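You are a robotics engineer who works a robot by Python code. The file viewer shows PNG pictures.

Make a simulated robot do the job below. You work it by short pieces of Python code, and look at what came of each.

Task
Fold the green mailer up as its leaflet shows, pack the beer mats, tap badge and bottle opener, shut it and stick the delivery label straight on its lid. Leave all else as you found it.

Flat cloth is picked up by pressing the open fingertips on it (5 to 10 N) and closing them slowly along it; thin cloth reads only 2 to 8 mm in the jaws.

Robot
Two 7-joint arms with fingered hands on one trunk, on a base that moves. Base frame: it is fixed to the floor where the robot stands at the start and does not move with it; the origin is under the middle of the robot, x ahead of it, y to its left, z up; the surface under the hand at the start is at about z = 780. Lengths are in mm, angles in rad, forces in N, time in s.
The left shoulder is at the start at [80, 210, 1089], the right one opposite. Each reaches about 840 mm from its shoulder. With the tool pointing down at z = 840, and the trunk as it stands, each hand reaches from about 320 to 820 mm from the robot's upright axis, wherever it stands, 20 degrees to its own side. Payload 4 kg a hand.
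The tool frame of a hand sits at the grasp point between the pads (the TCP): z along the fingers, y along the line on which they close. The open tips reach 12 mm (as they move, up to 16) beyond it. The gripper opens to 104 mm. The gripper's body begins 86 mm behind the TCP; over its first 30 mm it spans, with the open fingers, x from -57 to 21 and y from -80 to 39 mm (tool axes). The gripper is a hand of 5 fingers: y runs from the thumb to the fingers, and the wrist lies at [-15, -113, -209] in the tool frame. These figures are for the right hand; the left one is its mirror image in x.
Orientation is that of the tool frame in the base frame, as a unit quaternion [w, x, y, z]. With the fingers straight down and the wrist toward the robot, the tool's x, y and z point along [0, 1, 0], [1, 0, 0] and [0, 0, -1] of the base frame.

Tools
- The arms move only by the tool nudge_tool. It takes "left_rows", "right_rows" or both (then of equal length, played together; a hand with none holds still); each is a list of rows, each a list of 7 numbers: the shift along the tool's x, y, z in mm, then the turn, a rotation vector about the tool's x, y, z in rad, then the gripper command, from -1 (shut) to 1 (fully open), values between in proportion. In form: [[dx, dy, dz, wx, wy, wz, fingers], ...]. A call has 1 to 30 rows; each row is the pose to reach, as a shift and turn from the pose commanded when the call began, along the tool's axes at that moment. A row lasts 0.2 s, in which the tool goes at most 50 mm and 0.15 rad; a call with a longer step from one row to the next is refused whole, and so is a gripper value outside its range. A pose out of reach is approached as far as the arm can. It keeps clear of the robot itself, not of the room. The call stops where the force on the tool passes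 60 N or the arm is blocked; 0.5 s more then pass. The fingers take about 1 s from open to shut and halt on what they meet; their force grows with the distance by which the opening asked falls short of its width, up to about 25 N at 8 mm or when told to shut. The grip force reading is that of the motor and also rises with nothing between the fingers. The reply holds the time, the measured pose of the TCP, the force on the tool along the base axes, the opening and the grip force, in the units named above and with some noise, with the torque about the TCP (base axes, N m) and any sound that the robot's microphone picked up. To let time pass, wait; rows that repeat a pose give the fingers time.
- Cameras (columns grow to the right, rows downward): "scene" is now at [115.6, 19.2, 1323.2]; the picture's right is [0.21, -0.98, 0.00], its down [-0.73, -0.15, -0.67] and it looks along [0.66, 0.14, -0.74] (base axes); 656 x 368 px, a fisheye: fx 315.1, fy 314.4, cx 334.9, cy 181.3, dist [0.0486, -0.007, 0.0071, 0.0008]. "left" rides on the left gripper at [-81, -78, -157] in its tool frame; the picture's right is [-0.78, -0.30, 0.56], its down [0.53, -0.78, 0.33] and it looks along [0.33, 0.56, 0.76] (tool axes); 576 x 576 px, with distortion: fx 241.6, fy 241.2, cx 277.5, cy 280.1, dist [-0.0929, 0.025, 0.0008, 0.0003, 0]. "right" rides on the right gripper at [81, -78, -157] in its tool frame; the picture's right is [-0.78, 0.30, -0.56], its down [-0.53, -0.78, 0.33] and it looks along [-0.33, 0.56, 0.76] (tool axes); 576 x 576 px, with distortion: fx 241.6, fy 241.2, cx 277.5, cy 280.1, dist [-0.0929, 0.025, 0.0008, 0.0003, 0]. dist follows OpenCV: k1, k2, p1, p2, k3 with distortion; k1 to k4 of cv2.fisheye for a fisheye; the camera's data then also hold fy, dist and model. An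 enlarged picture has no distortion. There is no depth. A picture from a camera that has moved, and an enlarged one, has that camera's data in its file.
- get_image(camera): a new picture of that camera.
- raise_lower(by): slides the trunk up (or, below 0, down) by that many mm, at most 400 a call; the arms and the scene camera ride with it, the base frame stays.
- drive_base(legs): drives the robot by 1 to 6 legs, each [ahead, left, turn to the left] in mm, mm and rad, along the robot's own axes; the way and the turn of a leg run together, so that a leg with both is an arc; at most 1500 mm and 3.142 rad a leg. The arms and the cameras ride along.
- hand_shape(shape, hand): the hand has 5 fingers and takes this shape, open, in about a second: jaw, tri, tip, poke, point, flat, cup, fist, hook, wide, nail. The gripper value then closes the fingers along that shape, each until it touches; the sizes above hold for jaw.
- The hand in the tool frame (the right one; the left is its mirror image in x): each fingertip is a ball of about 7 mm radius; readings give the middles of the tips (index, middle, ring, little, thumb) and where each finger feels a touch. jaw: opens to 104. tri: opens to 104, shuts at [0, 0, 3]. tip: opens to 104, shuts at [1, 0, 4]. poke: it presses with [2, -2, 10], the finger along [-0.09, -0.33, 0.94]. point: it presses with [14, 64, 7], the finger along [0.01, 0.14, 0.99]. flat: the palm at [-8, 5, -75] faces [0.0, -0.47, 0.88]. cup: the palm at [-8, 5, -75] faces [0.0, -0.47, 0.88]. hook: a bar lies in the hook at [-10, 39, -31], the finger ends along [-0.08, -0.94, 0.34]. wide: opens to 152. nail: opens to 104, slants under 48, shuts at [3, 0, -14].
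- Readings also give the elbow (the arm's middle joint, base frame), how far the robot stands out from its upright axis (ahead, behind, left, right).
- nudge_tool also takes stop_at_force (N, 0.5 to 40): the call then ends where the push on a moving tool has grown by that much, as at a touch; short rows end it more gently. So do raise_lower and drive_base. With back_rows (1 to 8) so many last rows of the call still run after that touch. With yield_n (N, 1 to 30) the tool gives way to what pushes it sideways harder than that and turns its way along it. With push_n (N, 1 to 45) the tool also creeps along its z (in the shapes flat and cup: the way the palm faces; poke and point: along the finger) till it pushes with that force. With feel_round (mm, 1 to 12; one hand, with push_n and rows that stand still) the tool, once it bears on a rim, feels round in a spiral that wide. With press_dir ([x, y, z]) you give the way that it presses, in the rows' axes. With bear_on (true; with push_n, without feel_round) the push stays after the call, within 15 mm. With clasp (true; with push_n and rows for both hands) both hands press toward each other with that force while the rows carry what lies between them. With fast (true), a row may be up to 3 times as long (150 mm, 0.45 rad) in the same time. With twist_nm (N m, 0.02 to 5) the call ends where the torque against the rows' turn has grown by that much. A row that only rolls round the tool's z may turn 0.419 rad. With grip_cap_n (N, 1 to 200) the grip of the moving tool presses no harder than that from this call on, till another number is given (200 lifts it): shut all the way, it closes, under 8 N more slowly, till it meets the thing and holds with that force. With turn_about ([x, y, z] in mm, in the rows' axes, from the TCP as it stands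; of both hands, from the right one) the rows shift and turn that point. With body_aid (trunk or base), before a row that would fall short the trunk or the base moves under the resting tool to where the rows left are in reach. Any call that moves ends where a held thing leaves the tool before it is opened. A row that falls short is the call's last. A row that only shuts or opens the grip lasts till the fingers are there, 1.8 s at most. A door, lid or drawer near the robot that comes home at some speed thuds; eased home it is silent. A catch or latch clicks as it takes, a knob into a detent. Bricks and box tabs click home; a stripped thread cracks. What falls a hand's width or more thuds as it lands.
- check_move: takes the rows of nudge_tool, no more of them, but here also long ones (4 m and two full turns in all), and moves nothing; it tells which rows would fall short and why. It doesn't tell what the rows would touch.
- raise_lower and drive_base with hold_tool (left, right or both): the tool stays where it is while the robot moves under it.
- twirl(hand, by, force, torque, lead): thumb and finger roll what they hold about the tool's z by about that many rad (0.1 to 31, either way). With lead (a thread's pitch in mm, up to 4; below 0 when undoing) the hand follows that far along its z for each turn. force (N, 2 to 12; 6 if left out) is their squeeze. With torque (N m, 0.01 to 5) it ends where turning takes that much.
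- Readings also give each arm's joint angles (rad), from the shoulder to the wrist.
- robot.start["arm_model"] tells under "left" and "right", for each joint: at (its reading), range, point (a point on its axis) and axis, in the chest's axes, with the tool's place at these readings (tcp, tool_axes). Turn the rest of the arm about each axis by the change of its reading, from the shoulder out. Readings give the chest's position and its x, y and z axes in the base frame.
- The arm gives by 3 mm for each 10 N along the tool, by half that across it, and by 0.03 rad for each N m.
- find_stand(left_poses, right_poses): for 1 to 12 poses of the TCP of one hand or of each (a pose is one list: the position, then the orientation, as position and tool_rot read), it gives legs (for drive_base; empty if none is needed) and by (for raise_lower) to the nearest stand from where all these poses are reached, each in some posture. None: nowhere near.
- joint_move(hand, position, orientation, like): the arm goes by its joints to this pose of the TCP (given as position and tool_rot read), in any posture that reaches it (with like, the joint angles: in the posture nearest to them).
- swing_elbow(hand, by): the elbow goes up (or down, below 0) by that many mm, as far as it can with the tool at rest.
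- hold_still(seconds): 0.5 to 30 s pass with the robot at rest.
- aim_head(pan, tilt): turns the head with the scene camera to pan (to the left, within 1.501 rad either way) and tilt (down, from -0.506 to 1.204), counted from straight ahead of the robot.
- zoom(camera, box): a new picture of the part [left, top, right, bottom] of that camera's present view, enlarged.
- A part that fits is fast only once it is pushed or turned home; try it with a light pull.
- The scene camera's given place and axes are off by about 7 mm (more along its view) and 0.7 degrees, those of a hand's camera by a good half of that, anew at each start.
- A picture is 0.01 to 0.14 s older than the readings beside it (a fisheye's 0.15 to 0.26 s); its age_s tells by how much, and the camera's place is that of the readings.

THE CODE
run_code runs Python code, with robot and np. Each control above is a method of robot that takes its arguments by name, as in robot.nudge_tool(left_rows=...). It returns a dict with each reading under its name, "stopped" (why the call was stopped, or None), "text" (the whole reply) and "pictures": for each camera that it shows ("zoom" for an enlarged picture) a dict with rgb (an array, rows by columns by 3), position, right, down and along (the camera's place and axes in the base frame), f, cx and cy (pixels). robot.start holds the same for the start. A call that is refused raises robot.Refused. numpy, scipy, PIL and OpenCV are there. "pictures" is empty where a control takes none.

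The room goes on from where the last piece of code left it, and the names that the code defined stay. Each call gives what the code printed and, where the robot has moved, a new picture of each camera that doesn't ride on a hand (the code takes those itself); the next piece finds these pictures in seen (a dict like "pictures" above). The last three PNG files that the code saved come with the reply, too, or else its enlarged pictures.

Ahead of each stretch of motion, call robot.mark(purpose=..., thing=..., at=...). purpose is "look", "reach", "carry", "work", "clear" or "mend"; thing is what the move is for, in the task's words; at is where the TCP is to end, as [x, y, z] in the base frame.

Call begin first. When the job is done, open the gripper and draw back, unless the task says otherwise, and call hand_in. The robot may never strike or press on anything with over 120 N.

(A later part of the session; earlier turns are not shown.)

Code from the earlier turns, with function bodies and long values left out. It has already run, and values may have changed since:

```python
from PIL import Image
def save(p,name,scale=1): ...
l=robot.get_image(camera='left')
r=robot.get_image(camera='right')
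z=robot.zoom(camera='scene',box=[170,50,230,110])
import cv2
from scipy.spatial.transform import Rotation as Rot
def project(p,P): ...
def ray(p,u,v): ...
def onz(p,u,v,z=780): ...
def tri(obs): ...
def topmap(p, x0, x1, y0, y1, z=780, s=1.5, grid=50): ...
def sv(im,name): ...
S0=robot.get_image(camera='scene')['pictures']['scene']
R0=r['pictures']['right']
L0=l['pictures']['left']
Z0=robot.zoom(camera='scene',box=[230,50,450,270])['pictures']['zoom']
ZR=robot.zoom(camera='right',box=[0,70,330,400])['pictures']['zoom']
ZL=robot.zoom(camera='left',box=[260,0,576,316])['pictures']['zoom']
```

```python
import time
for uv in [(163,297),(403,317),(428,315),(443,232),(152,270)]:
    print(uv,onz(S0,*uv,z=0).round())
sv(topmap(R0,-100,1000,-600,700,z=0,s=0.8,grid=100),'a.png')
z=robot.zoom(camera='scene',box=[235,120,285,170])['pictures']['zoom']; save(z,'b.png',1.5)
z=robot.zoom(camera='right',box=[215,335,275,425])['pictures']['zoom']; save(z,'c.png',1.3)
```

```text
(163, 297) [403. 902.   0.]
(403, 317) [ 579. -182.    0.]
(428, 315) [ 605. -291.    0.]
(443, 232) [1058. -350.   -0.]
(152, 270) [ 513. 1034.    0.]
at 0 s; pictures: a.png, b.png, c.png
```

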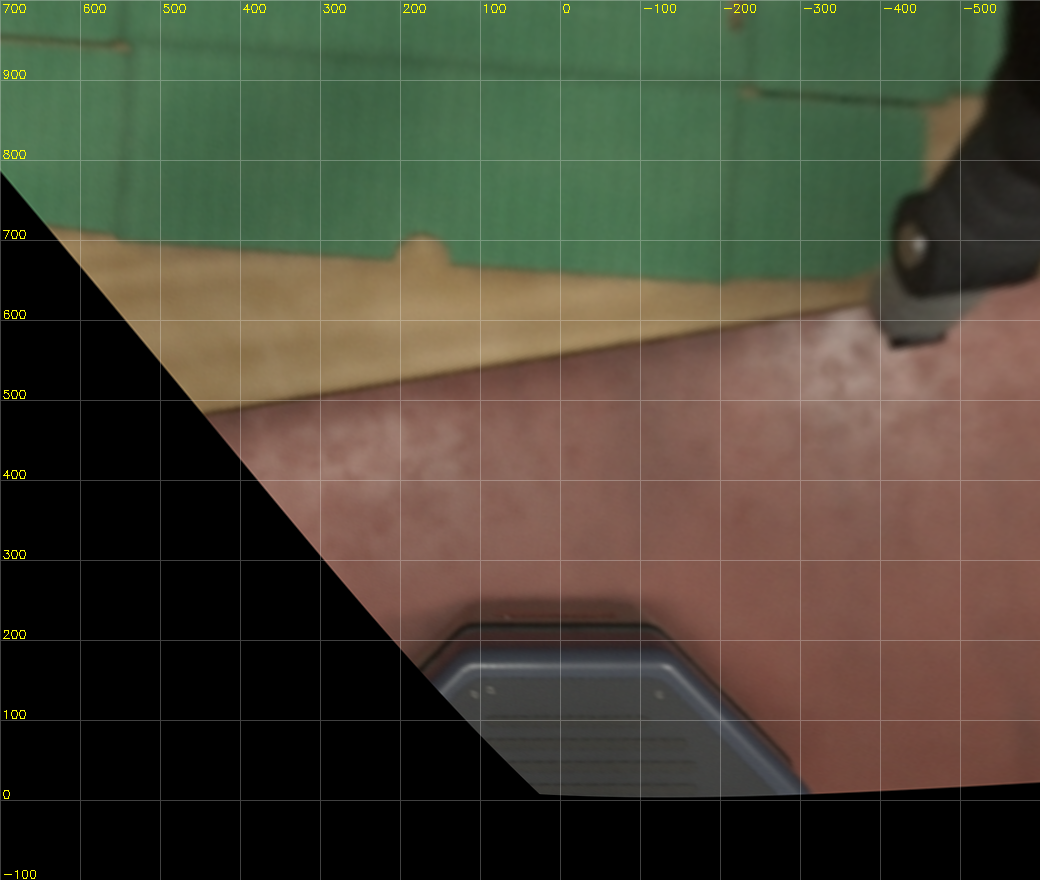

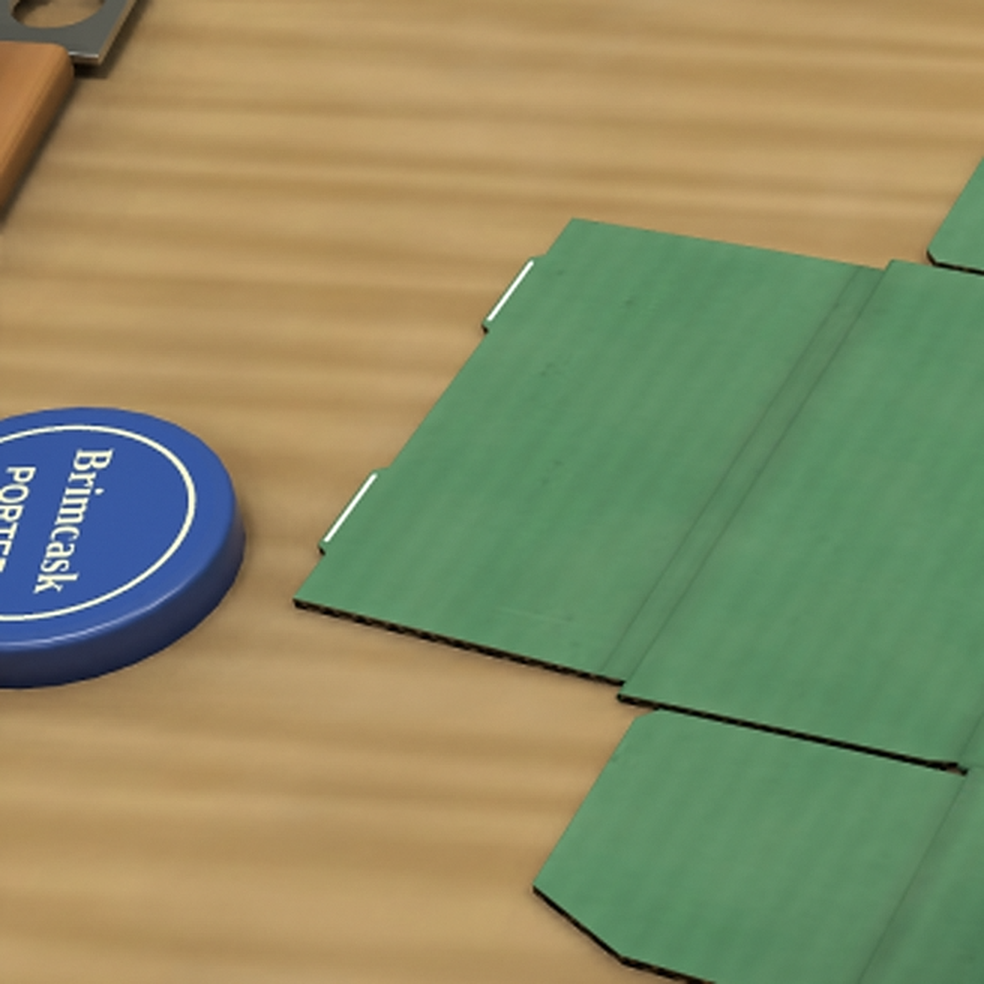

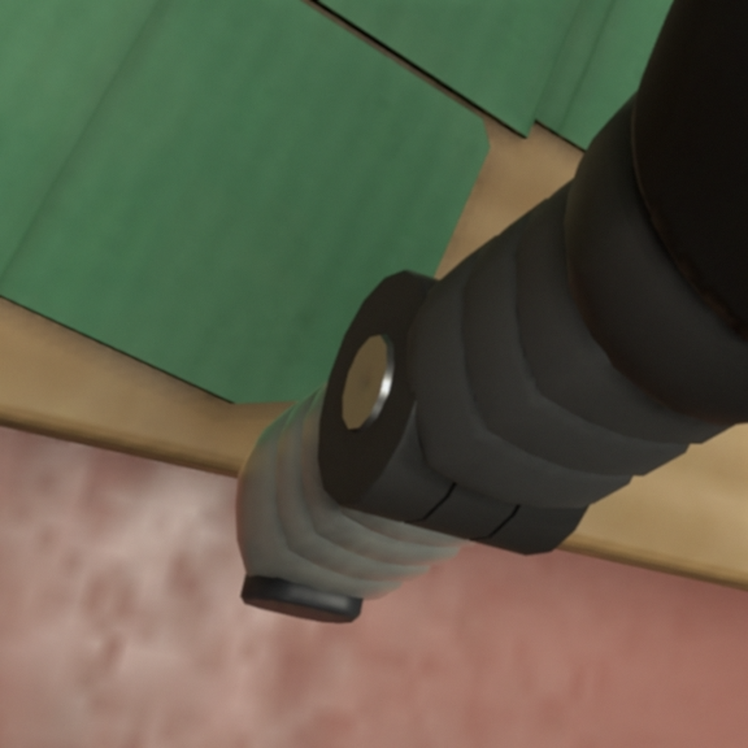

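```python
from scipy.optimize import least_squares
from scipy.spatial.transform import Slerp
np.set_printoptions(suppress=True,precision=1,linewidth=160)
AM=robot.start['arm_model']
def q2R(q): return Rot.from_quat([q[1],q[2],q[3],q[0]]).as_matrix()
def R2q(R):
    x,y,z,w=Rot.from_matrix(R).as_quat(); return [w,x,y,z]
def rv(a,ang):
    a=np.asarray(a,float); a=a/np.linalg.norm(a); K=np.array([[0,-a[2],a[1]],[a[2],0,-a[0]],[-a[1],a[0],0]])
    return np.eye(3)+np.sin(ang)*K+(1-np.cos(ang))*K@K
def fk(h,q):
    m=AM[h]; R=np.eye(3); t=np.zeros(3); pts=[]
    for i in range(7):
        p=np.array(m['point'][i]); pts.append(R@p+t)
        Ri=rv(m['axis'][i],q[i]-m['at'][i]); t=t+R@(p-Ri@p); R=R@Ri
    return R@np.array(m['tcp'])+t, R@np.array(m['tool_axes']).T, pts
def ik(h,P,R,chest,q0=None,n=8,seed=0):
    cp,cR=chest; Pc=cR.T@(np.asarray(P)-cp); Rc=cR.T@R
    rg=np.array(AM[h]['range']); mid=rg.mean(1); half=(rg[:,1]-rg[:,0])/2
    def res(q):
        p,r,_=fk(h,q)
        return np.concatenate([(p-Pc),200*Rot.from_matrix(r.T@Rc).as_rotvec(),1.5*((q-mid)/half)**3])
    rs=np.random.RandomState(seed); out=[]
    starts=[np.clip(q0,rg[:,0]+1e-3,rg[:,1]-1e-3)] if q0 is not None else []
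    starts+=[mid+half*rs.uniform(-.7,.7,7) for _ in range(n)]
    for s in starts:
        o=least_squares(res,s,bounds=(rg[:,0],rg[:,1]),max_nfev=60)
        e=np.linalg.norm(o.fun[:6]); out.append((e,np.min(half-abs(o.x-mid)),o.x,cR@fk(h,o.x)[2][3]+cp))
    return out
D=np.radians
RD=np.array([[0,1,0],[1,0,0],[0,0,-1.]]).T   # fingers down, wrist to robot
def ori(yaw=0,pitch=0,roll=0):
    # yaw: tool y heading (deg, left +); pitch: fingers tilt forward along the heading; roll: fingers tilt to the left
    return rv([0,0,1],D(yaw))@rv([0,1,0],-D(pitch))@rv([1,0,0],D(roll))@RD
BX={'c':np.array([696,94,780.]),'a':-4.1}
def Rb(): return rv([0,0,1],D(BX['a']))
def B(u,v,w): return BX['c']+Rb()@np.array([u,v,w],float)
def toB(P): return Rb().T@(np.asarray(P,float)-BX['c'])
def Bo(yaw=0,pitch=0,roll=0): return Rb()@ori(yaw,pitch,roll)
print(ori(0,20)[:,2],ori(0,0,20)[:,2])
qL=np.array(robot.start['left_joint angles']); qR=np.array(robot.start['right_joint angles'])
qLn=qR*np.array([1,1,-1,1,-1,1,-1])
print(fk('left',qLn)[0],fk('right',qR)[0])
tests=[('right',B(-135,-45,10),Bo(20,20)),('right',B(-20,-45,60),Bo(20,10)),('right',B(190,-160,10),Bo(45,20)),('right',B(0,-255,10),Bo(80,20)),('right',B(0,-100,60),Bo(90,0)),('right',B(120,-100,70),Bo(70,40)),('left',B(20,60,10),Bo(-60,0))]
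for dist,dz in [(520,0),(520,100),(480,100)]:
    ch=(B(-dist,0,1088-780+dz),Rb())
    print(dist,dz)
    for h,P,R in tests:
        o=ik(h,P,R,ch,q0=qR if h=='right' else qLn,n=0)[0]
        print('  ',h,toB(P),round(o[0],1),round(o[1],2),np.array2string(o[2],precision=2),o[3])
print(tri([(S0,162,58),(L0,197/1.5,283/1.5)]))
```

```text
[ 0.3  0.  -0.9] [ 0.   0.3 -0.9]
[ 590.8  258.2 -124.7] [ 561.8   -4.6 -124.8]
520 0
   right [-135.  -45.   10.] 0.0 0.31 [ 0.33 -0.35 -0.73  2.25 -0.17 -0.99 -0.09] [127.2 -51.6 811.2]
   right [-20. -45.  60.] 0.0 0.57 [ 0.48  0.68 -1.07  1.92  0.31 -1.43  0.47] [ 384.6 -195.1  848.6]
   right [ 190. -160.   10.] 0.0 0.72 [ 0.36  0.97 -0.52  0.76  1.21 -1.   -1.  ] [ 452.1 -192.8  904.4]
   right [   0. -255.   10.] 0.0 0.41 [ 0.91  0.93 -0.94  1.04  1.7  -1.6  -1.46] [ 356.1 -288.4  899.5]
   right [   0. -100.   60.] 0.0 0.56 [ 0.59  1.2  -1.19  1.27  1.63 -1.44 -0.99] [ 446.7 -269.8  972.1]
   right [ 120. -100.   70.] 0.0 0.71 [ 0.4   0.9  -0.48  0.83  1.68 -1.3  -1.4 ] [ 436.5 -194.6  888.8]
   left [20. 60. 10.] 0.0 0.52 [ 0.27  0.72 -0.58  1.41  0.8  -1.49 -0.6 ] [450.6 381.4 853.2]
520 100
   right [-135.  -45.   10.] 0.0 0.58 [ 0.04 -0.42 -0.4   1.98 -0.13 -0.6  -0.03] [100.5 -77.8 921.6]
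   right [-20. -45.  60.] 0.0 0.78 [ 0.24  0.23 -0.67  1.78  0.05 -1.15  0.13] [ 288.1 -113.1  892.6]
   right [ 190. -160.   10.] 0.0 0.41 [ 0.26  0.93 -0.4   0.44  1.32 -0.87 -1.36] [ 455.  -166.6  994.7]
   right [   0. -255.   10.] 0.0 0.51 [ 0.86  0.85 -1.01  0.8   1.7  -1.5  -1.72] [ 357.7 -270.5  982.7]
   right [   0. -100.   60.] 0.0 0.62 [ 0.56  0.96 -1.15  1.17  1.43 -1.38 -1.16] [ 423.8 -242.  1009.4]
   right [ 120. -100.   70.] 0.0 0.49 [ 0.28  0.86 -0.28  0.52  1.6  -1.32 -1.72] [ 439.7 -164.2  977.9]
   left [20. 60. 10.] 0.0 0.58 [-0.26  0.53  0.24  1.26  0.42 -1.42 -1.01] [395.4 286.1 919.6]
480 100
   right [-135.  -45.   10.] 0.0 0.52 [-0.06 -0.56 -0.36  2.05 -0.25 -0.52  0.07] [103.7 -93.5 944.1]
   right [-20. -45.  60.] 0.0 0.65 [ 0.09  0.08 -0.5   1.91 -0.02 -1.17  0.08] [284.8 -98.3 887.6]
   right [ 190. -160.   10.] 0.0 0.74 [ 0.36  0.75 -0.45  0.77  1.21 -0.91 -1.2 ] [ 450.3 -176.4  956.8]
   right [   0. -255.   10.] 0.0 0.5 [ 1.03  0.77 -1.1   1.01  1.67 -1.51 -1.66] [ 354.9 -276.8  966.4]
   right [   0. -100.   60.] 0.0 0.62 [ 0.68  0.9  -1.23  1.37  1.4  -1.39 -1.07] [ 434.7 -259.2  995.5]
   right [ 120. -100.   70.] 0.0 0.71 [ 0.42  0.7  -0.47  0.82  1.66 -1.29 -1.61] [ 434.2 -181.3  947.6]
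   left [20. 60. 10.] 0.0 0.56 [-0.24  0.39  0.17  1.44  0.46 -1.45 -0.94] [401.5 298.8 904.1]
(array([ 653.2,  537.5, 1044.9]), [2.7, 2.7])
at 0 s; pictures: none, as the robot has not moved
```

```python
ST={'last':robot.start}
cmd={}; grip={'left':1.0,'right':1.0}
def meas(h,r=None):
    r=r or ST['last']; return np.array(r[h+'_position'],float), q2R(r[h+'_tool_rot'])
def sync(h=None):
    for k in ([h] if h else ['left','right']): cmd[k]=meas(k)
sync()
def G(gap,full=104): return float(np.clip(2*gap/full-1,-1,1))
def angd(Ra,Rb_): return np.linalg.norm(Rot.from_matrix(Ra.T@Rb_).as_rotvec())
def dense(h,wps,step,astep,smooth=True):
    # wps: list of (P,R[,grip]); None keeps the previous value
    P,R=cmd[h]; g=grip[h]; pts=[(P,R,g)]
    for w in wps:
        P=P if w[0] is None else np.asarray(w[0],float); R=R if len(w)<2 or w[1] is None else w[1]; g=g if len(w)<3 or w[2] is None else w[2]
        pts.append((P,R,g))
    s=[0]
    for a,b in zip(pts,pts[1:]): s.append(s[-1]+max(np.linalg.norm(b[0]-a[0])/step,angd(a[1],b[1])/astep,abs(b[2]-a[2])/0.5,1e-3))
    return pts,np.array(s)
def sample(pts,s,n):
    sl=Slerp(s,Rot.from_matrix([p[1] for p in pts])); t=np.linspace(0,s[-1],n+1)[1:]
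    Ps=np.stack([np.interp(t,s,[p[0][k] for p in pts]) for k in range(3)],1); gs=np.interp(t,s,[p[2] for p in pts])
    return [(Ps[i],sl(min(t[i],s[-1])).as_matrix(),gs[i]) for i in range(n)]
def torows(h,poses):
    P0,R0=cmd[h]
    return [[float(x) for x in list(R0.T@(P-P0))+list(Rot.from_matrix(R0.T@R).as_rotvec())+[np.clip(g,-1,1)]] for P,R,g in poses]
def plan(left=None,right=None,step=40,astep=0.13,hold=0,n=None):
    d={h:dense(h,w,step,astep) for h,w in (('left',left),('right',right)) if w is not None}
    n=n or max(1,int(np.ceil(max(v[1][-1] for v in d.values())-1e-6)))
    out={h:sample(*d[h],n) for h in d}
    for h in out: out[h]+= [out[h][-1]]*hold
    return out
def show(r,hs=('left','right')):
    print('t',r['t'],'stopped:',r['stopped'], *[f'{k}: {r[k]}' for k in r if k not in robot.start and k not in('pictures',)])
    for h in hs:
        P,R=meas(h,r)
        print(' ',h,'B',toB(P),'F_B',Rb().T@np.array(r[h+'_force']),'T',r[h+'_torque'],'gap',r[h+'_finger_gap'],'gf',r[h+'_grasp_force'],'elbow',np.round(r[h+'_elbow']),'q',np.array2string(np.array(r[h+'_joint angles']),precision=2))
def chk(left=None,right=None,**k):
    pl=plan(left,right,**k)
    for h in pl:
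        if len(pl[h])>30: pl[h]=[pl[h][int(round(i))] for i in np.linspace(0,len(pl[h])-1,30)]
    r=robot.check_move(**{h+'_rows':torows(h,pl[h]) for h in pl}); print(r['text']); return r
def go(left=None,right=None,step=40,astep=0.13,hold=0,n=None,quiet=False,**kw):
    pl=plan(left,right,step,astep,hold,n); N=len(next(iter(pl.values())))
    nch=int(np.ceil(N/30)); size=int(np.ceil(N/nch))
    for i in range(0,N,size):
        part={h:pl[h][i:i+size] for h in pl}
        r=robot.nudge_tool(**{h+'_rows':torows(h,part[h]) for h in part},**kw); ST['last']=r
        for h in part:
            cmd[h]=part[h][-1][:2]; grip[h]=part[h][-1][2]
            P,R=meas(h)
            if r['stopped'] or 'push_n' in kw or 'yield_n' in kw: sync(h)
            elif np.linalg.norm(P-cmd[h][0])>6 or angd(R,cmd[h][1])>0.05: print('!! off',h,P-cmd[h][0],round(angd(R,cmd[h][1]),3))
        if r['stopped']: break
    if not quiet or r['stopped']: show(r,list(pl))
    return r
def do(name,**k):
    r=getattr(robot,name)(**k); ST['last']=r
    if name in('drive_base','raise_lower','joint_move'): sync()
    if name=='hand_shape': grip[k['hand']]=1.0
    return r
def mark(p,t,at): robot.mark(purpose=p,thing=t,at=[float(x) for x in at])
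def pic(c): return robot.get_image(camera=c)['pictures'][c]
def zm(c,box): return robot.zoom(camera=c,box=[int(round(b)) for b in box])['pictures']['zoom']
def zat(c,P,half):
    p=pic(c); u,v=project(p,P); H,W=p['rgb'].shape[:2]; half=min(half,H//2)
    u=np.clip(u,half,W-half); v=np.clip(v,half,H-half)
    return zm(c,[u-half,v-half,u+half,v+half])

stand=B(-490,0,0); print(stand)
mark('reach','green mailer',B(35,50,130))
r=do('raise_lower',by=80); show(r)
# hover poses, expressed in the robot's frame as it will stand
def pre(P,R): return Rb().T@(P-np.array([stand[0],stand[1],0])), Rb().T@R
Lw=[pre(B(30,70,140),Bo(-65,0))]; Rw=[pre(B(-130,-110,140),Bo(30,20))]
chk(Lw,Rw)
```

```text
[207.3 129.  780. ]
t 1.5 stopped: None
  left B [-391.7  258.5  294.4] F_B [-0.7  0.  -0.2] T [-0.04, 0.04, -0.03] gap 103.8 gf 0.0 elbow [  64.  478. 1036.] q [-1.56 -1.16  2.51  2.15  1.44 -1.95  0.24]
  right B [-120.  -105.9  259.8] F_B [0.3 0.1 0. ] T [0.02, 0.0, -0.01] gap 103.8 gf 0.1 elbow [ 345. -189. 1028.] q [-0.13  1.13 -0.54  1.44  0.18 -1.9   0.64]
left hand would fall short: row 5, 6, 7, 8, 9, 10 (row 5: joint 1, 2 at its end (1 is at the shoulder); short by 18.0 mm and 0.052 rad; another posture of the arm reaches the last pose; with body_aid the robot looks for a place from which the rows are in reach)
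left fingertips at the last pose, as now bent (base frame): [[537.0, 14.0, 918.0], [553.0, 20.0, 917.0], [569.0, 26.0, 921.0], [581.0, 35.0, 940.0], [493.0, 122.0, 919.0]]
right fingertips at the last pose, as now bent (base frame): [[402.0, -77.0, 939.0], [412.0, -92.0, 938.0], [419.0, -107.0, 942.0], [419.0, -124.0, 959.0], [310.0, -138.0, 899.0]]
at 2 s; pictures: scene
```

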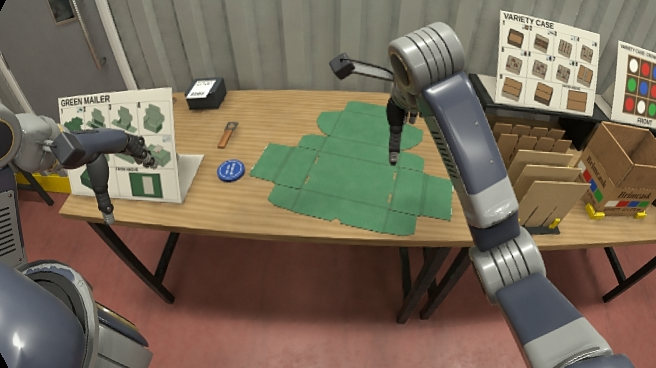

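```python
def chest(r=None):
    r=r or ST['last']; return np.array(r['chest position'],float), np.array(r['chest axes'],float).T
print(chest())
S1=seen['scene']
qL=np.array(ST['last']['left_joint angles'])
sols=ik('left',*Lw[0],chest(),q0=np.array([-0.24,0.39,0.17,1.44,0.46,-1.45,-0.94]),n=6)
for o in sols: print(round(o[0],1),round(o[1],2),np.array2string(o[2],precision=2),o[3])
qT=sols[0][2]; cp,cR=chest()
for t in np.linspace(0,1,9):
    p,R_,pts=fk('left',qL+(qT-qL)*t); print(cR@p+cp, cR@pts[3]+cp, cR@pts[5]+cp)
Z1=zm('scene',[240,70,460,290]); sv(topmap(Z1,480,1130,-280,420,s=1.6),'a.png')
save(zm('scene',[55,130,185,210]),'b.png',1.5)
```

```text
(array([   3. ,    1.7, 1169.5]), array([[ 1.,  0.,  0.],
       [ 0.,  1.,  0.],
       [-0., -0.,  1.]]))
0.1 0.48 [ 0.45  0.88 -0.82  1.52  1.05 -1.53 -0.51] [274.8 320.5 968.1]
0.0 0.29 [ 0.18  0.75 -0.37  1.52  0.79 -1.72 -0.65] [266.4 251.5 936.7]
0.0 0.23 [ 0.68  1.3  -1.43  1.52 -1.63  1.09  2.77] [ 293.1  406.3 1086.8]
0.0 0.49 [-0.81  1.68  1.83  1.52  2.07  1.51  1.23] [ 272.4  -18.3 1206.6]
0.1 0.46 [-0.82  1.63  1.78  1.52  2.12  1.55  1.25] [ 270.8  -21.5 1192.8]
0.1 0.58 [ 0.54  0.98 -1.    1.52  1.17 -1.42 -0.46] [279.5 350.1 992.6]
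0.1 0.6 [ 0.55  0.99 -1.03  1.52  1.19 -1.41 -0.45] [280.2 354.4 996.9]
[ 320.7  377.  1076. ] [  65.1  478.7 1035.2] [ 207.7  392.4 1285.4]
[282.8 364.2 956.2] [  3.7 427.6 976.6] [ 228.3  438.6 1176.2]
[256.5 291.5 868.4] [-25.5 357.  929.5] [ 235.   433.4 1058.9]
[264.7 186.2 831.9] [-17.1 284.3 895. ] [257.6 378.5 972.8]
[305.6  85.5 846.2] [ 25.9 226.5 874.3] [308.2 303.1 944. ]
[360.8  15.1 890.1] [ 93.8 197.5 869.4] [373.  238.3 973.4]
[415.4 -16.1 930.9] [170.5 205.5 882.6] [ 428.2  197.  1037.3]
[468.   -2.9 942.4] [236.7 250.  915.6] [ 463.2  176.8 1099.3]
[520.   70.  919.9] [274.8 320.5 968.1] [ 485.6  179.2 1129.2]
at 2 s; pictures: a.png, b.png
```

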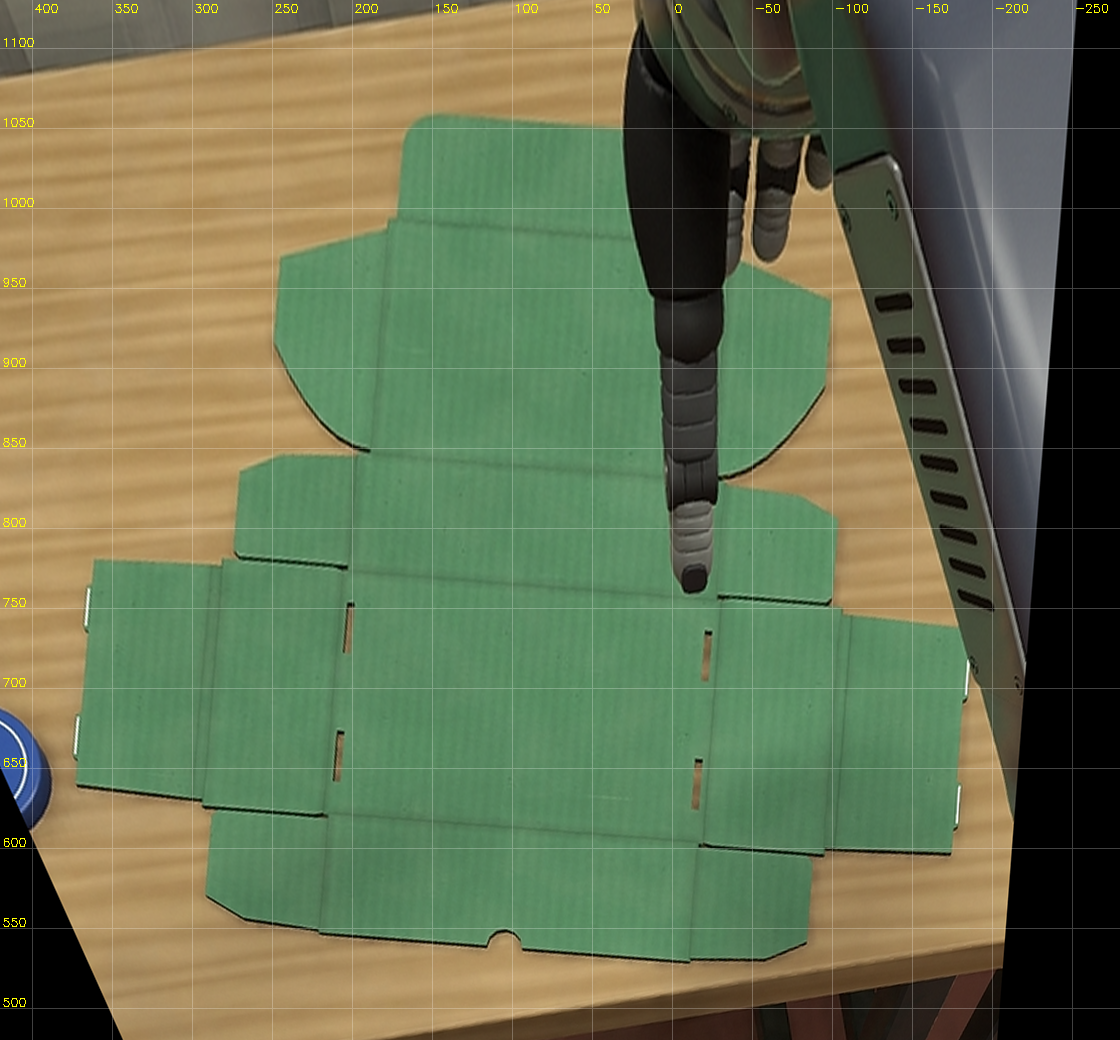

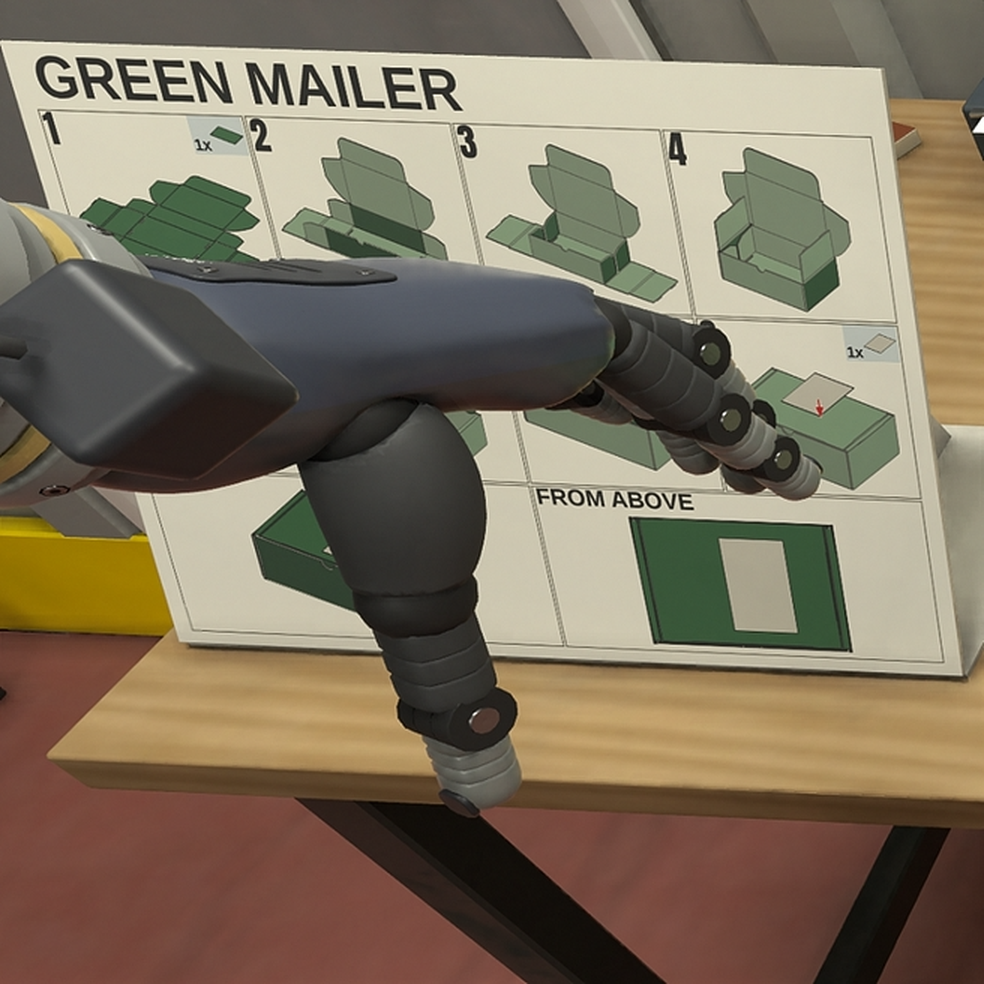

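```python
mark('reach','green mailer front wall',Rw[0][0])
go(right=Rw)
Lp=pre(B(20,170,150),Bo(-60,0))
o=ik('left',*Lp,chest(),q0=np.array([0.3,0.75,-0.6,1.5,0.8,-1.6,-0.6]),n=0)[0]; print(o)
mark('reach','green mailer base',Lp[0])
try:
    r=do('joint_move',hand='left',position=[float(x) for x in Lp[0]],orientation=[float(x) for x in R2q(Lp[1])],like=[float(x) for x in o[2]]); show(r); print(r['text'])
except robot.Refused as e: print('refused',e)
save(zm('scene',[55,80,185,210]),'a.png',1.6)
```

```text
t 3.5 stopped: None right joints allow a turn about the tool's z of: [0.349, -4.712]
  right B [-321.1 -226.2  141.6] F_B [-0.5 -0.3 -0.3] T [0.02, -0.02, -0.01] gap 103.8 gf 0.1 elbow [ -17. -162.  890.] q [ 0.52 -0.32 -0.43  2.48  0.44 -1.36 -0.59]
(np.float64(0.013342449336918825), np.float64(0.5680865311370362), array([ 0.8,  1. , -1.1,  1.6,  1.3, -1.4, -0.5]), array([ 232.8,  410.8, 1006.4]))
refused it found no way there; nothing moved
at 4 s; pictures: scene, a.png
```

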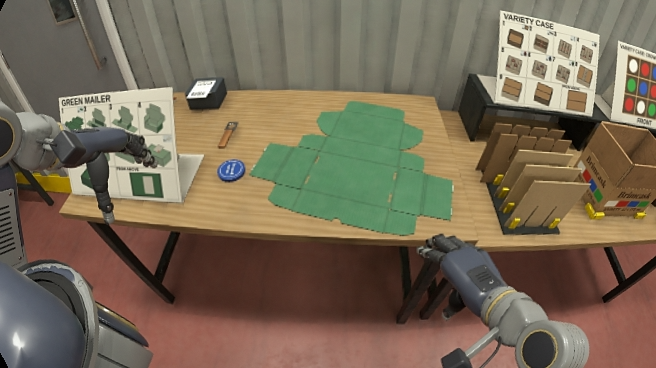

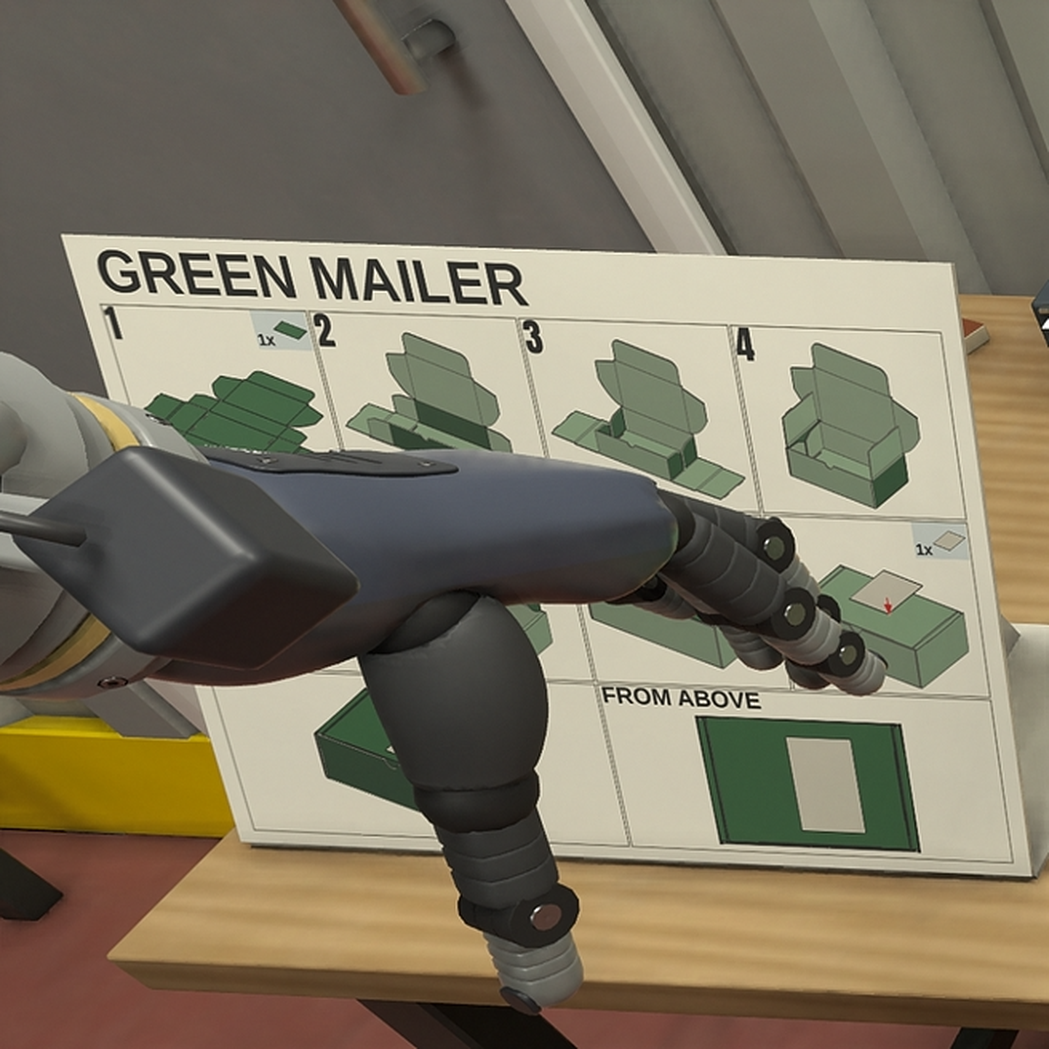

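```python
S2=seen['scene']
qL=np.array(ST['last']['left_joint angles']); cp,cR=chest()
def jpath(h,q0,q1):
    ps=np.array([cR@fk(h,q0+(q1-q0)*t)[0]+cp for t in np.linspace(0,1,21)])
    el=np.array([cR@fk(h,q0+(q1-q0)*t)[2][3]+cp for t in np.linspace(0,1,21)])
    a,b=ps[0],ps[-1]; d=(b-a)/np.linalg.norm(b-a); tt=np.clip((ps-a)@d,0,np.linalg.norm(b-a))
    dev=np.linalg.norm(ps-a-tt[:,None]*d,axis=1).max()
    return dev, min(a[2],b[2])-ps[:,2].min(), el[:,1].min(), ps[:,2].min()
for P in [(510,170,900),(480,200,880),(450,220,880),(420,250,860),(500,250,900),(520,200,930)]:
  for yaw in (-60,-30):
    for q0 in ([0.3,0.75,-0.6,1.5,0.8,-1.6,-0.6],[-0.3,0.4,0.4,1.8,0.3,-1.7,-0.8]):
        o=ik('left',np.array(P,float),ori(yaw,0),chest(),q0=np.array(q0),n=0)[0]
        print(P,yaw,round(o[0],1),np.array2string(o[2],precision=2),np.round(jpath('left',qL,o[2])))
```

```text
(510, 170, 900) -60 0.1 [ 0.85  0.94 -1.08  1.57  1.25 -1.42 -0.59] [218.  53. 202. 847.]
(510, 170, 900) -60 0.0 [ 0.5   0.68 -0.47  1.57  0.88 -1.73 -0.76] [247.  90. 200. 810.]
(510, 170, 900) -30 0.0 [ 0.84  0.78 -1.05  1.78  0.79 -1.44 -0.02] [229.  70. 205. 830.]
(510, 170, 900) -30 0.0 [ 0.27  0.52 -0.23  1.78  0.44 -1.69 -0.37] [253. 110. 200. 790.]
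(480, 200, 880) -60 0.1 [ 1.    0.84 -1.12  1.65  1.23 -1.46 -0.67] [208.  35. 204. 845.]
(480, 200, 880) -60 0.1 [ 0.65  0.59 -0.53  1.65  0.9  -1.75 -0.84] [237.  69. 203. 811.]
(480, 200, 880) -30 0.0 [ 1.03  0.67 -1.11  1.86  0.79 -1.44 -0.14] [220.  53. 204. 827.]
(480, 200, 880) -30 0.0 [ 0.26  0.39 -0.09  1.86  0.43 -1.71 -0.51] [237.  92. 202. 788.]
(450, 220, 880) -60 0.0 [ 1.13  0.79 -1.13  1.74  1.23 -1.52 -0.71] [199.  32. 203. 848.]
(450, 220, 880) -60 0.1 [ 1.08  0.72 -1.04  1.74  1.17 -1.59 -0.74] [207.  38. 202. 842.]
(450, 220, 880) -30 0.0 [ 1.14  0.56 -1.09  1.96  0.77 -1.53 -0.24] [218.  53. 200. 827.]
(450, 220, 880) -30 0.0 [ 0.56  0.34 -0.33  1.96  0.54 -1.73 -0.5 ] [232.  81. 202. 799.]
(420, 250, 860) -60 0.0 [ 1.26  0.64 -1.1   1.78  1.17 -1.63 -0.86] [196.  22. 198. 838.]
(420, 250, 860) -60 0.1 [ 1.19  0.57 -0.96  1.78  1.09 -1.71 -0.9 ] [205.  29. 197. 831.]
(420, 250, 860) -30 0.0 [ 1.19  0.33 -0.9   2.    0.69 -1.64 -0.53] [223.  51. 187. 809.]
(420, 250, 860) -30 0.1 [ 0.88  0.25 -0.53  2.    0.6  -1.71 -0.62] [224.  61. 193. 799.]
(500, 250, 900) -60 0.1 [ 0.96  0.88 -0.94  1.51  1.26 -1.58 -0.8 ] [236.  59. 202. 841.]
(500, 250, 900) -60 0.0 [ 0.85  0.79 -0.73  1.51  1.12 -1.69 -0.85] [245.  72. 201. 828.]
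(500, 250, 900) -30 0.1 [ 0.95  0.69 -0.86  1.75  0.84 -1.54 -0.31] [243.  75. 203. 825.]
(500, 250, 900) -30 0.0 [ 0.35  0.52 -0.03  1.75  0.49 -1.78 -0.61] [253. 108. 197. 791.]
(520, 200, 930) -60 0.1 [ 0.87  1.04 -1.04  1.51  1.34 -1.47 -0.63] [230.  75. 200. 855.]
(520, 200, 930) -60 0.0 [ 0.75  0.9  -0.79  1.51  1.16 -1.63 -0.68] [245.  92. 200. 838.]
(520, 200, 930) -30 0.1 [ 0.88  0.9  -1.01  1.74  0.92 -1.47 -0.05] [237.  87. 202. 843.]
(520, 200, 930) -30 0.0 [ 0.27  0.62 -0.14  1.74  0.47 -1.78 -0.43] [264. 131. 194. 799.]
at 4 s; pictures: none, as the robot has not moved
```

```python
Lp=(np.array([450,185,885.]),ori(-65,0))
o=ik('left',*Lp,chest(),q0=np.array([1.1,0.9,-1.25,1.7,1.3,-1.4,-0.6]),n=0)[0]; print(np.round(o[2],2),np.round(jpath('left',qL,o[2])))
mark('reach','green mailer base',Lp[0])
try:
    r=do('joint_move',hand='left',position=[float(x) for x in Lp[0]],orientation=[float(x) for x in R2q(Lp[1])],like=[float(x) for x in o[2]]); show(r); print(r['text'])
    save(zm('scene',[55,80,185,210]),'a.png',1.6)
except robot.Refused as e: print('refused',e)
```

```text
[ 1.1  1.1 -1.5  1.8  1.5 -1.2 -0.6] [239.  10. 204. 875.]
t 10.9 stopped: None
  left B [-251.7   72.4  105.2] F_B [-0.2  0.3  0.2] T [0.01, 0.0, 0.0] gap 103.8 gf 0.0 elbow [ 169.  453. 1018.] q [ 1.14  1.05 -1.41  1.76  1.45 -1.26 -0.62]
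  right B [-322.2 -225.3  140.3] F_B [-0.2  0.1  0.1] T [-0.02, -0.01, -0.01] gap 103.8 gf 0.1 elbow [ -20. -161.  890.] q [ 0.52 -0.32 -0.43  2.48  0.44 -1.36 -0.58]
t: 10.9
left_position: [450.1, 184.2, 885.2]
left_tool_rot: [0.002, 0.976, 0.217, -0.001]
left_force: [-0.2, 0.3, 0.2]
left_torque: [0.01, 0.0, 0.0]
left_finger_gap: 103.8
left_grasp_force: 0.0
left_shape: jaw
left_fingertips: [[-5.9, 58.2, 3.2], [10.8, 59.2, 4.1], [27.7, 60.5, 0.8], [43.0, 57.1, -19.4], [0.5, -58.8, 1.3]]
left_joint angles: [1.136, 1.052, -1.414, 1.758, 1.447, -1.265, -0.625]
left_elbow: [169.3, 453.0, 1018.3]
right_position: [358.5, -107.7, 920.3]
right_tool_rot: [0.088, 0.492, 0.853, 0.152]
right_force: [-0.2, 0.1, 0.1]
right_torque: [-0.02, -0.01, -0.01]
right_finger_gap: 103.8
right_grasp_force: 0.1
right_shape: jaw
right_fingertips: [[6.1, 58.0, 2.8], [-11.0, 59.4, 4.6], [-28.3, 59.5, -0.1], [-43.2, 56.9, -19.1], [-0.1, -59.5, 1.7]]
right_joint angles: [0.517, -0.319, -0.433, 2.478, 0.44, -1.36, -0.585]
right_elbow: [-19.5, -160.9, 889.9]
trunk travel left (down, up): [-544.0, 296.0]
robot x, y, heading: [-0.6, -0.2, 0.002]
stands out: [523.0, 270.0, 530.0, 297.0]
chest position: [1.8, 1.4, 1168.9]
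chest axes: [[1.0, 0.0, -0.0015], [0.0, 1.0, -0.0008], [0.0015, 0.0008, 1.0]]
head pan, tilt: [0.208, 0.833]
at 11 s; pictures: scene, a.png
```

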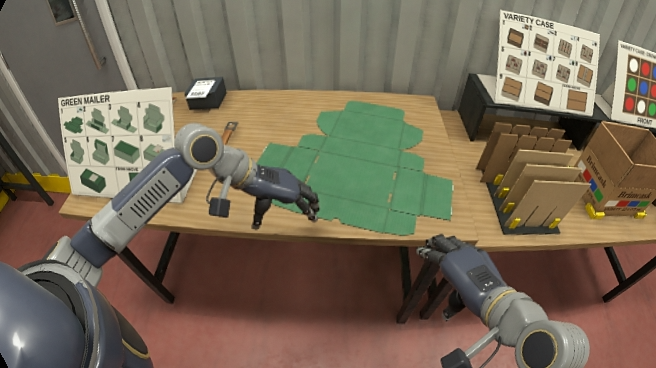

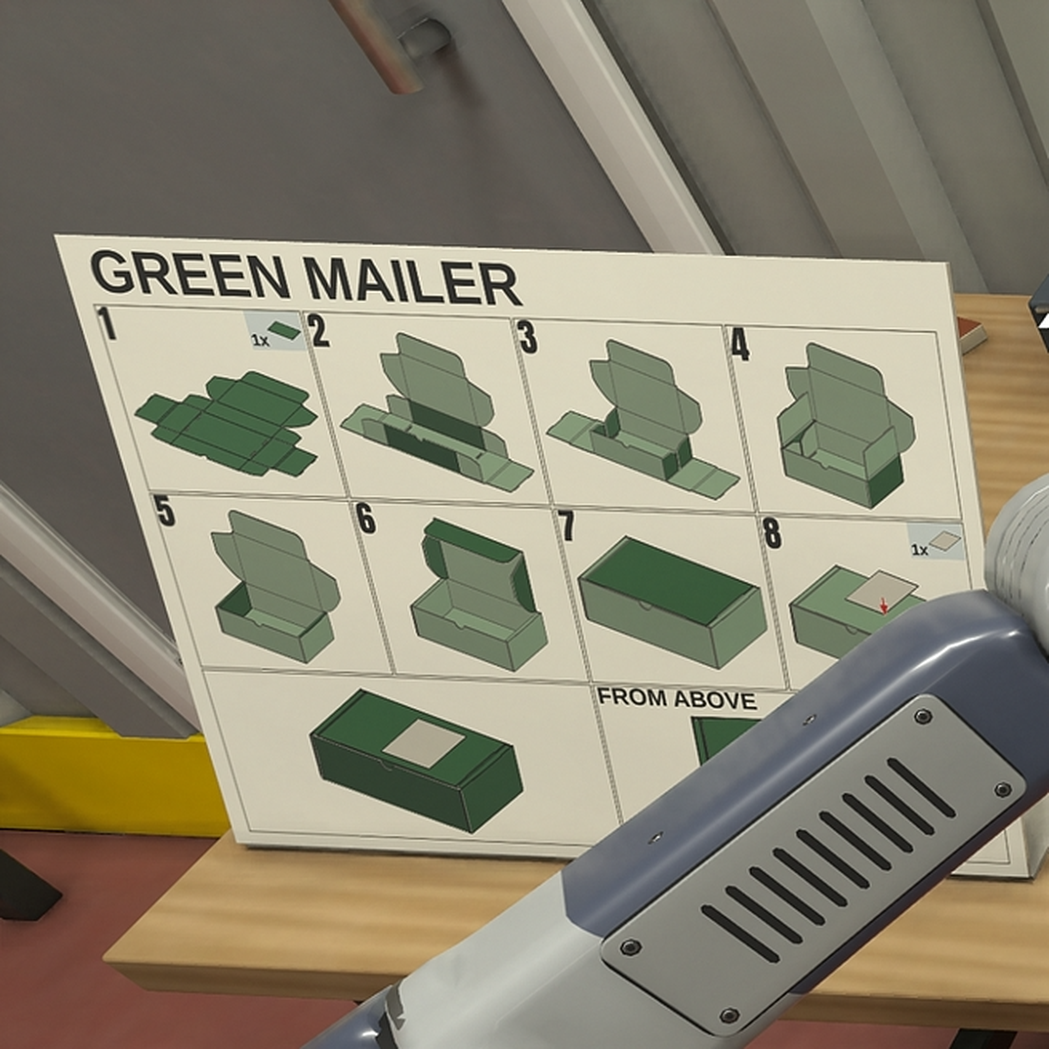

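```python
LA=zm('scene',[68,132,114,178]); LB=zm('scene',[100,130,146,176]); LC=zm('scene',[72,160,114,202])
im=np.concatenate([LA['rgb'],LB['rgb'],LC['rgb']],1).astype(np.uint8); sv(im,'a.png')
mark('reach','green mailer',B(-50,60,105))
x,y,hd=ST['last']['robot x, y, heading']
r=do('drive_base',legs=[[float(stand[0]-x),float(stand[1]-y),float(D(BX['a'])-hd)]]); show(r); print(r['robot x, y, heading'])
```

```text
t 13.3 stopped: None
  left B [-36.8 179.  106.5] F_B [ 0.8 -0.2  0. ] T [0.02, 0.02, -0.01] gap 103.8 gf 0.1 elbow [ 412.  563. 1016.] q [ 1.14  1.05 -1.41  1.76  1.45 -1.27 -0.62]
  right B [-130.  -114.5  140.4] F_B [ 1.  -0.5 -0.8] T [0.03, -0.02, -0.02] gap 103.8 gf 0.1 elbow [175. -40. 889.] q [ 0.52 -0.32 -0.43  2.48  0.44 -1.36 -0.58]
[206.7, 121.6, -0.07]
at 13 s; pictures: scene, a.png
```

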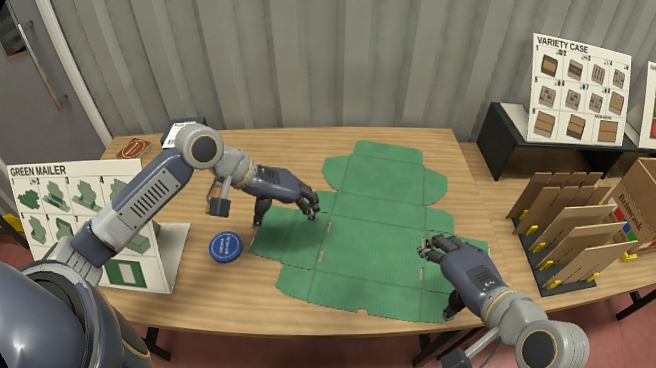

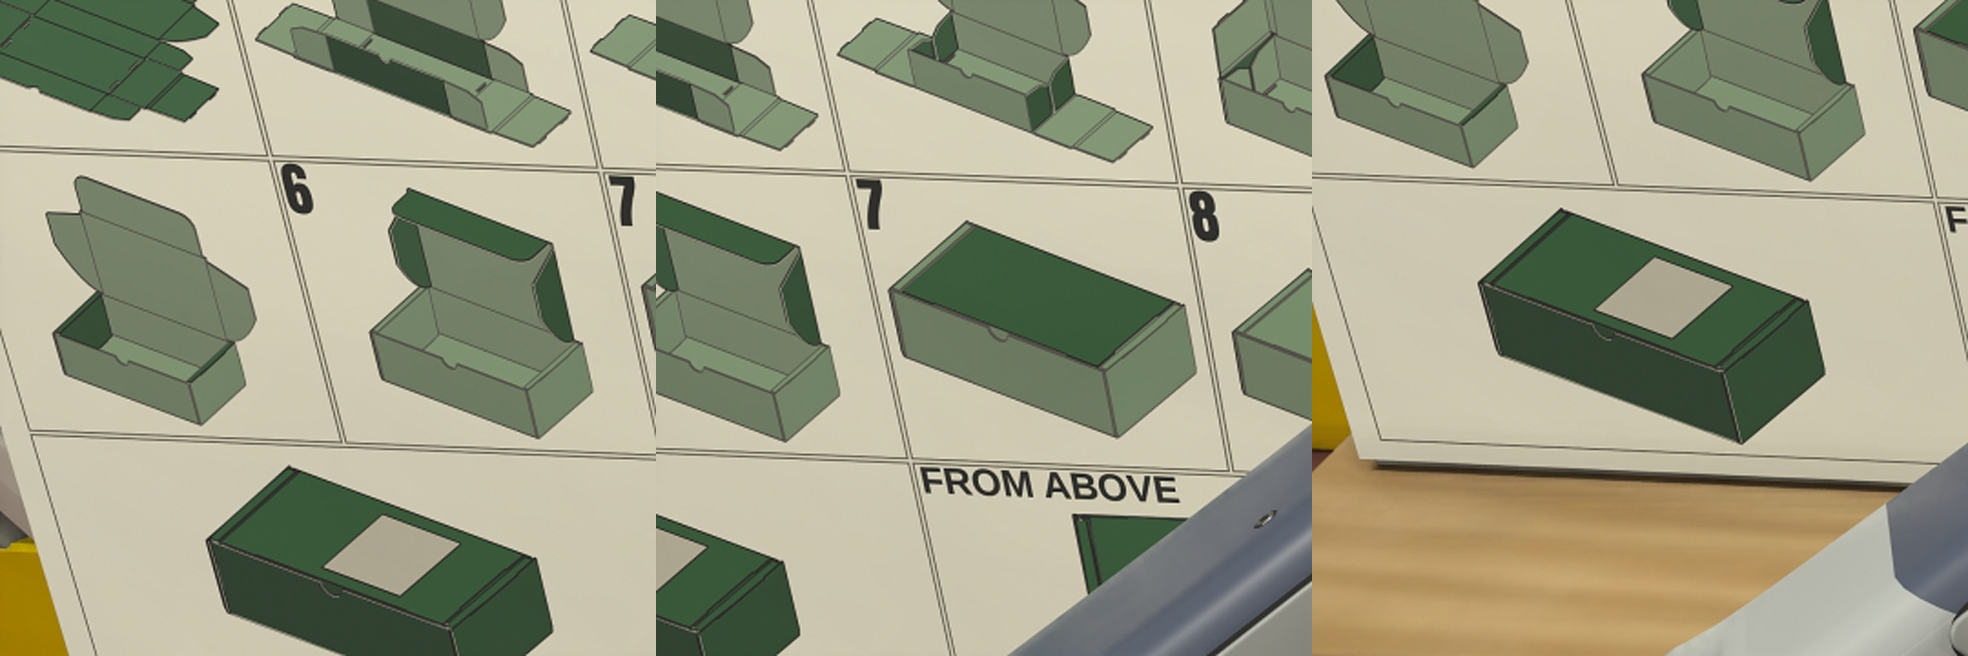

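```python
S3=seen['scene']
def boxmap(p,u0,u1,v0,v1,w=0,s=2,grid=25):
    us=np.arange(u1,u0,-1/s); vs=np.arange(v1,v0,-1/s); U,V=np.meshgrid(us,vs,indexing='ij')
    P=np.stack([U,V,np.full_like(U,w)],-1)@Rb().T+BX['c']
    uv=project(p,P).astype(np.float32)
    im=cv2.remap(np.ascontiguousarray(p['rgb']).astype(np.uint8),uv[...,0],uv[...,1],cv2.INTER_CUBIC)
    if grid:
        ov=im.copy()
        for x in range(int(np.ceil(u0/grid))*grid,int(u1)+1,grid):
            r_=int(round((u1-x)*s)); cv2.line(ov,(0,r_),(im.shape[1],r_),(255,255,255),1)
            for q in(im,ov): cv2.putText(q,str(x),(2,r_-2),0,0.4,(255,255,0),1)
        for y in range(int(np.ceil(v0/grid))*grid,int(v1)+1,grid):
            c=int(round((v1-y)*s)); cv2.line(ov,(c,0),(c,im.shape[0]),(255,255,255),1)
            for q in(im,ov): cv2.putText(q,str(y),(c+2,12),0,0.4,(255,255,0),1)
        im=cv2.addWeighted(im,0.82,ov,0.18,0)
    return im
Z3=zm('scene',[245,110,495,360]); sv(boxmap(Z3,-180,390,-300,300,w=2,s=2),'a.png')
LT=zm('scene',[98,245,153,300]); MT=zm('scene',[105,120,165,180])
sv(np.concatenate([LT['rgb'],MT['rgb']],1).astype(np.uint8),'b.png')
pl_=pic('left'); pr_=pic('right')
sv(np.concatenate([boxmap(pl_,-180,200,-200,200,w=2,s=2),boxmap(pr_,-180,200,-200,200,w=2,s=2)],1),'c.png')
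```

```text
at 13 s; pictures: a.png, b.png, c.png
```

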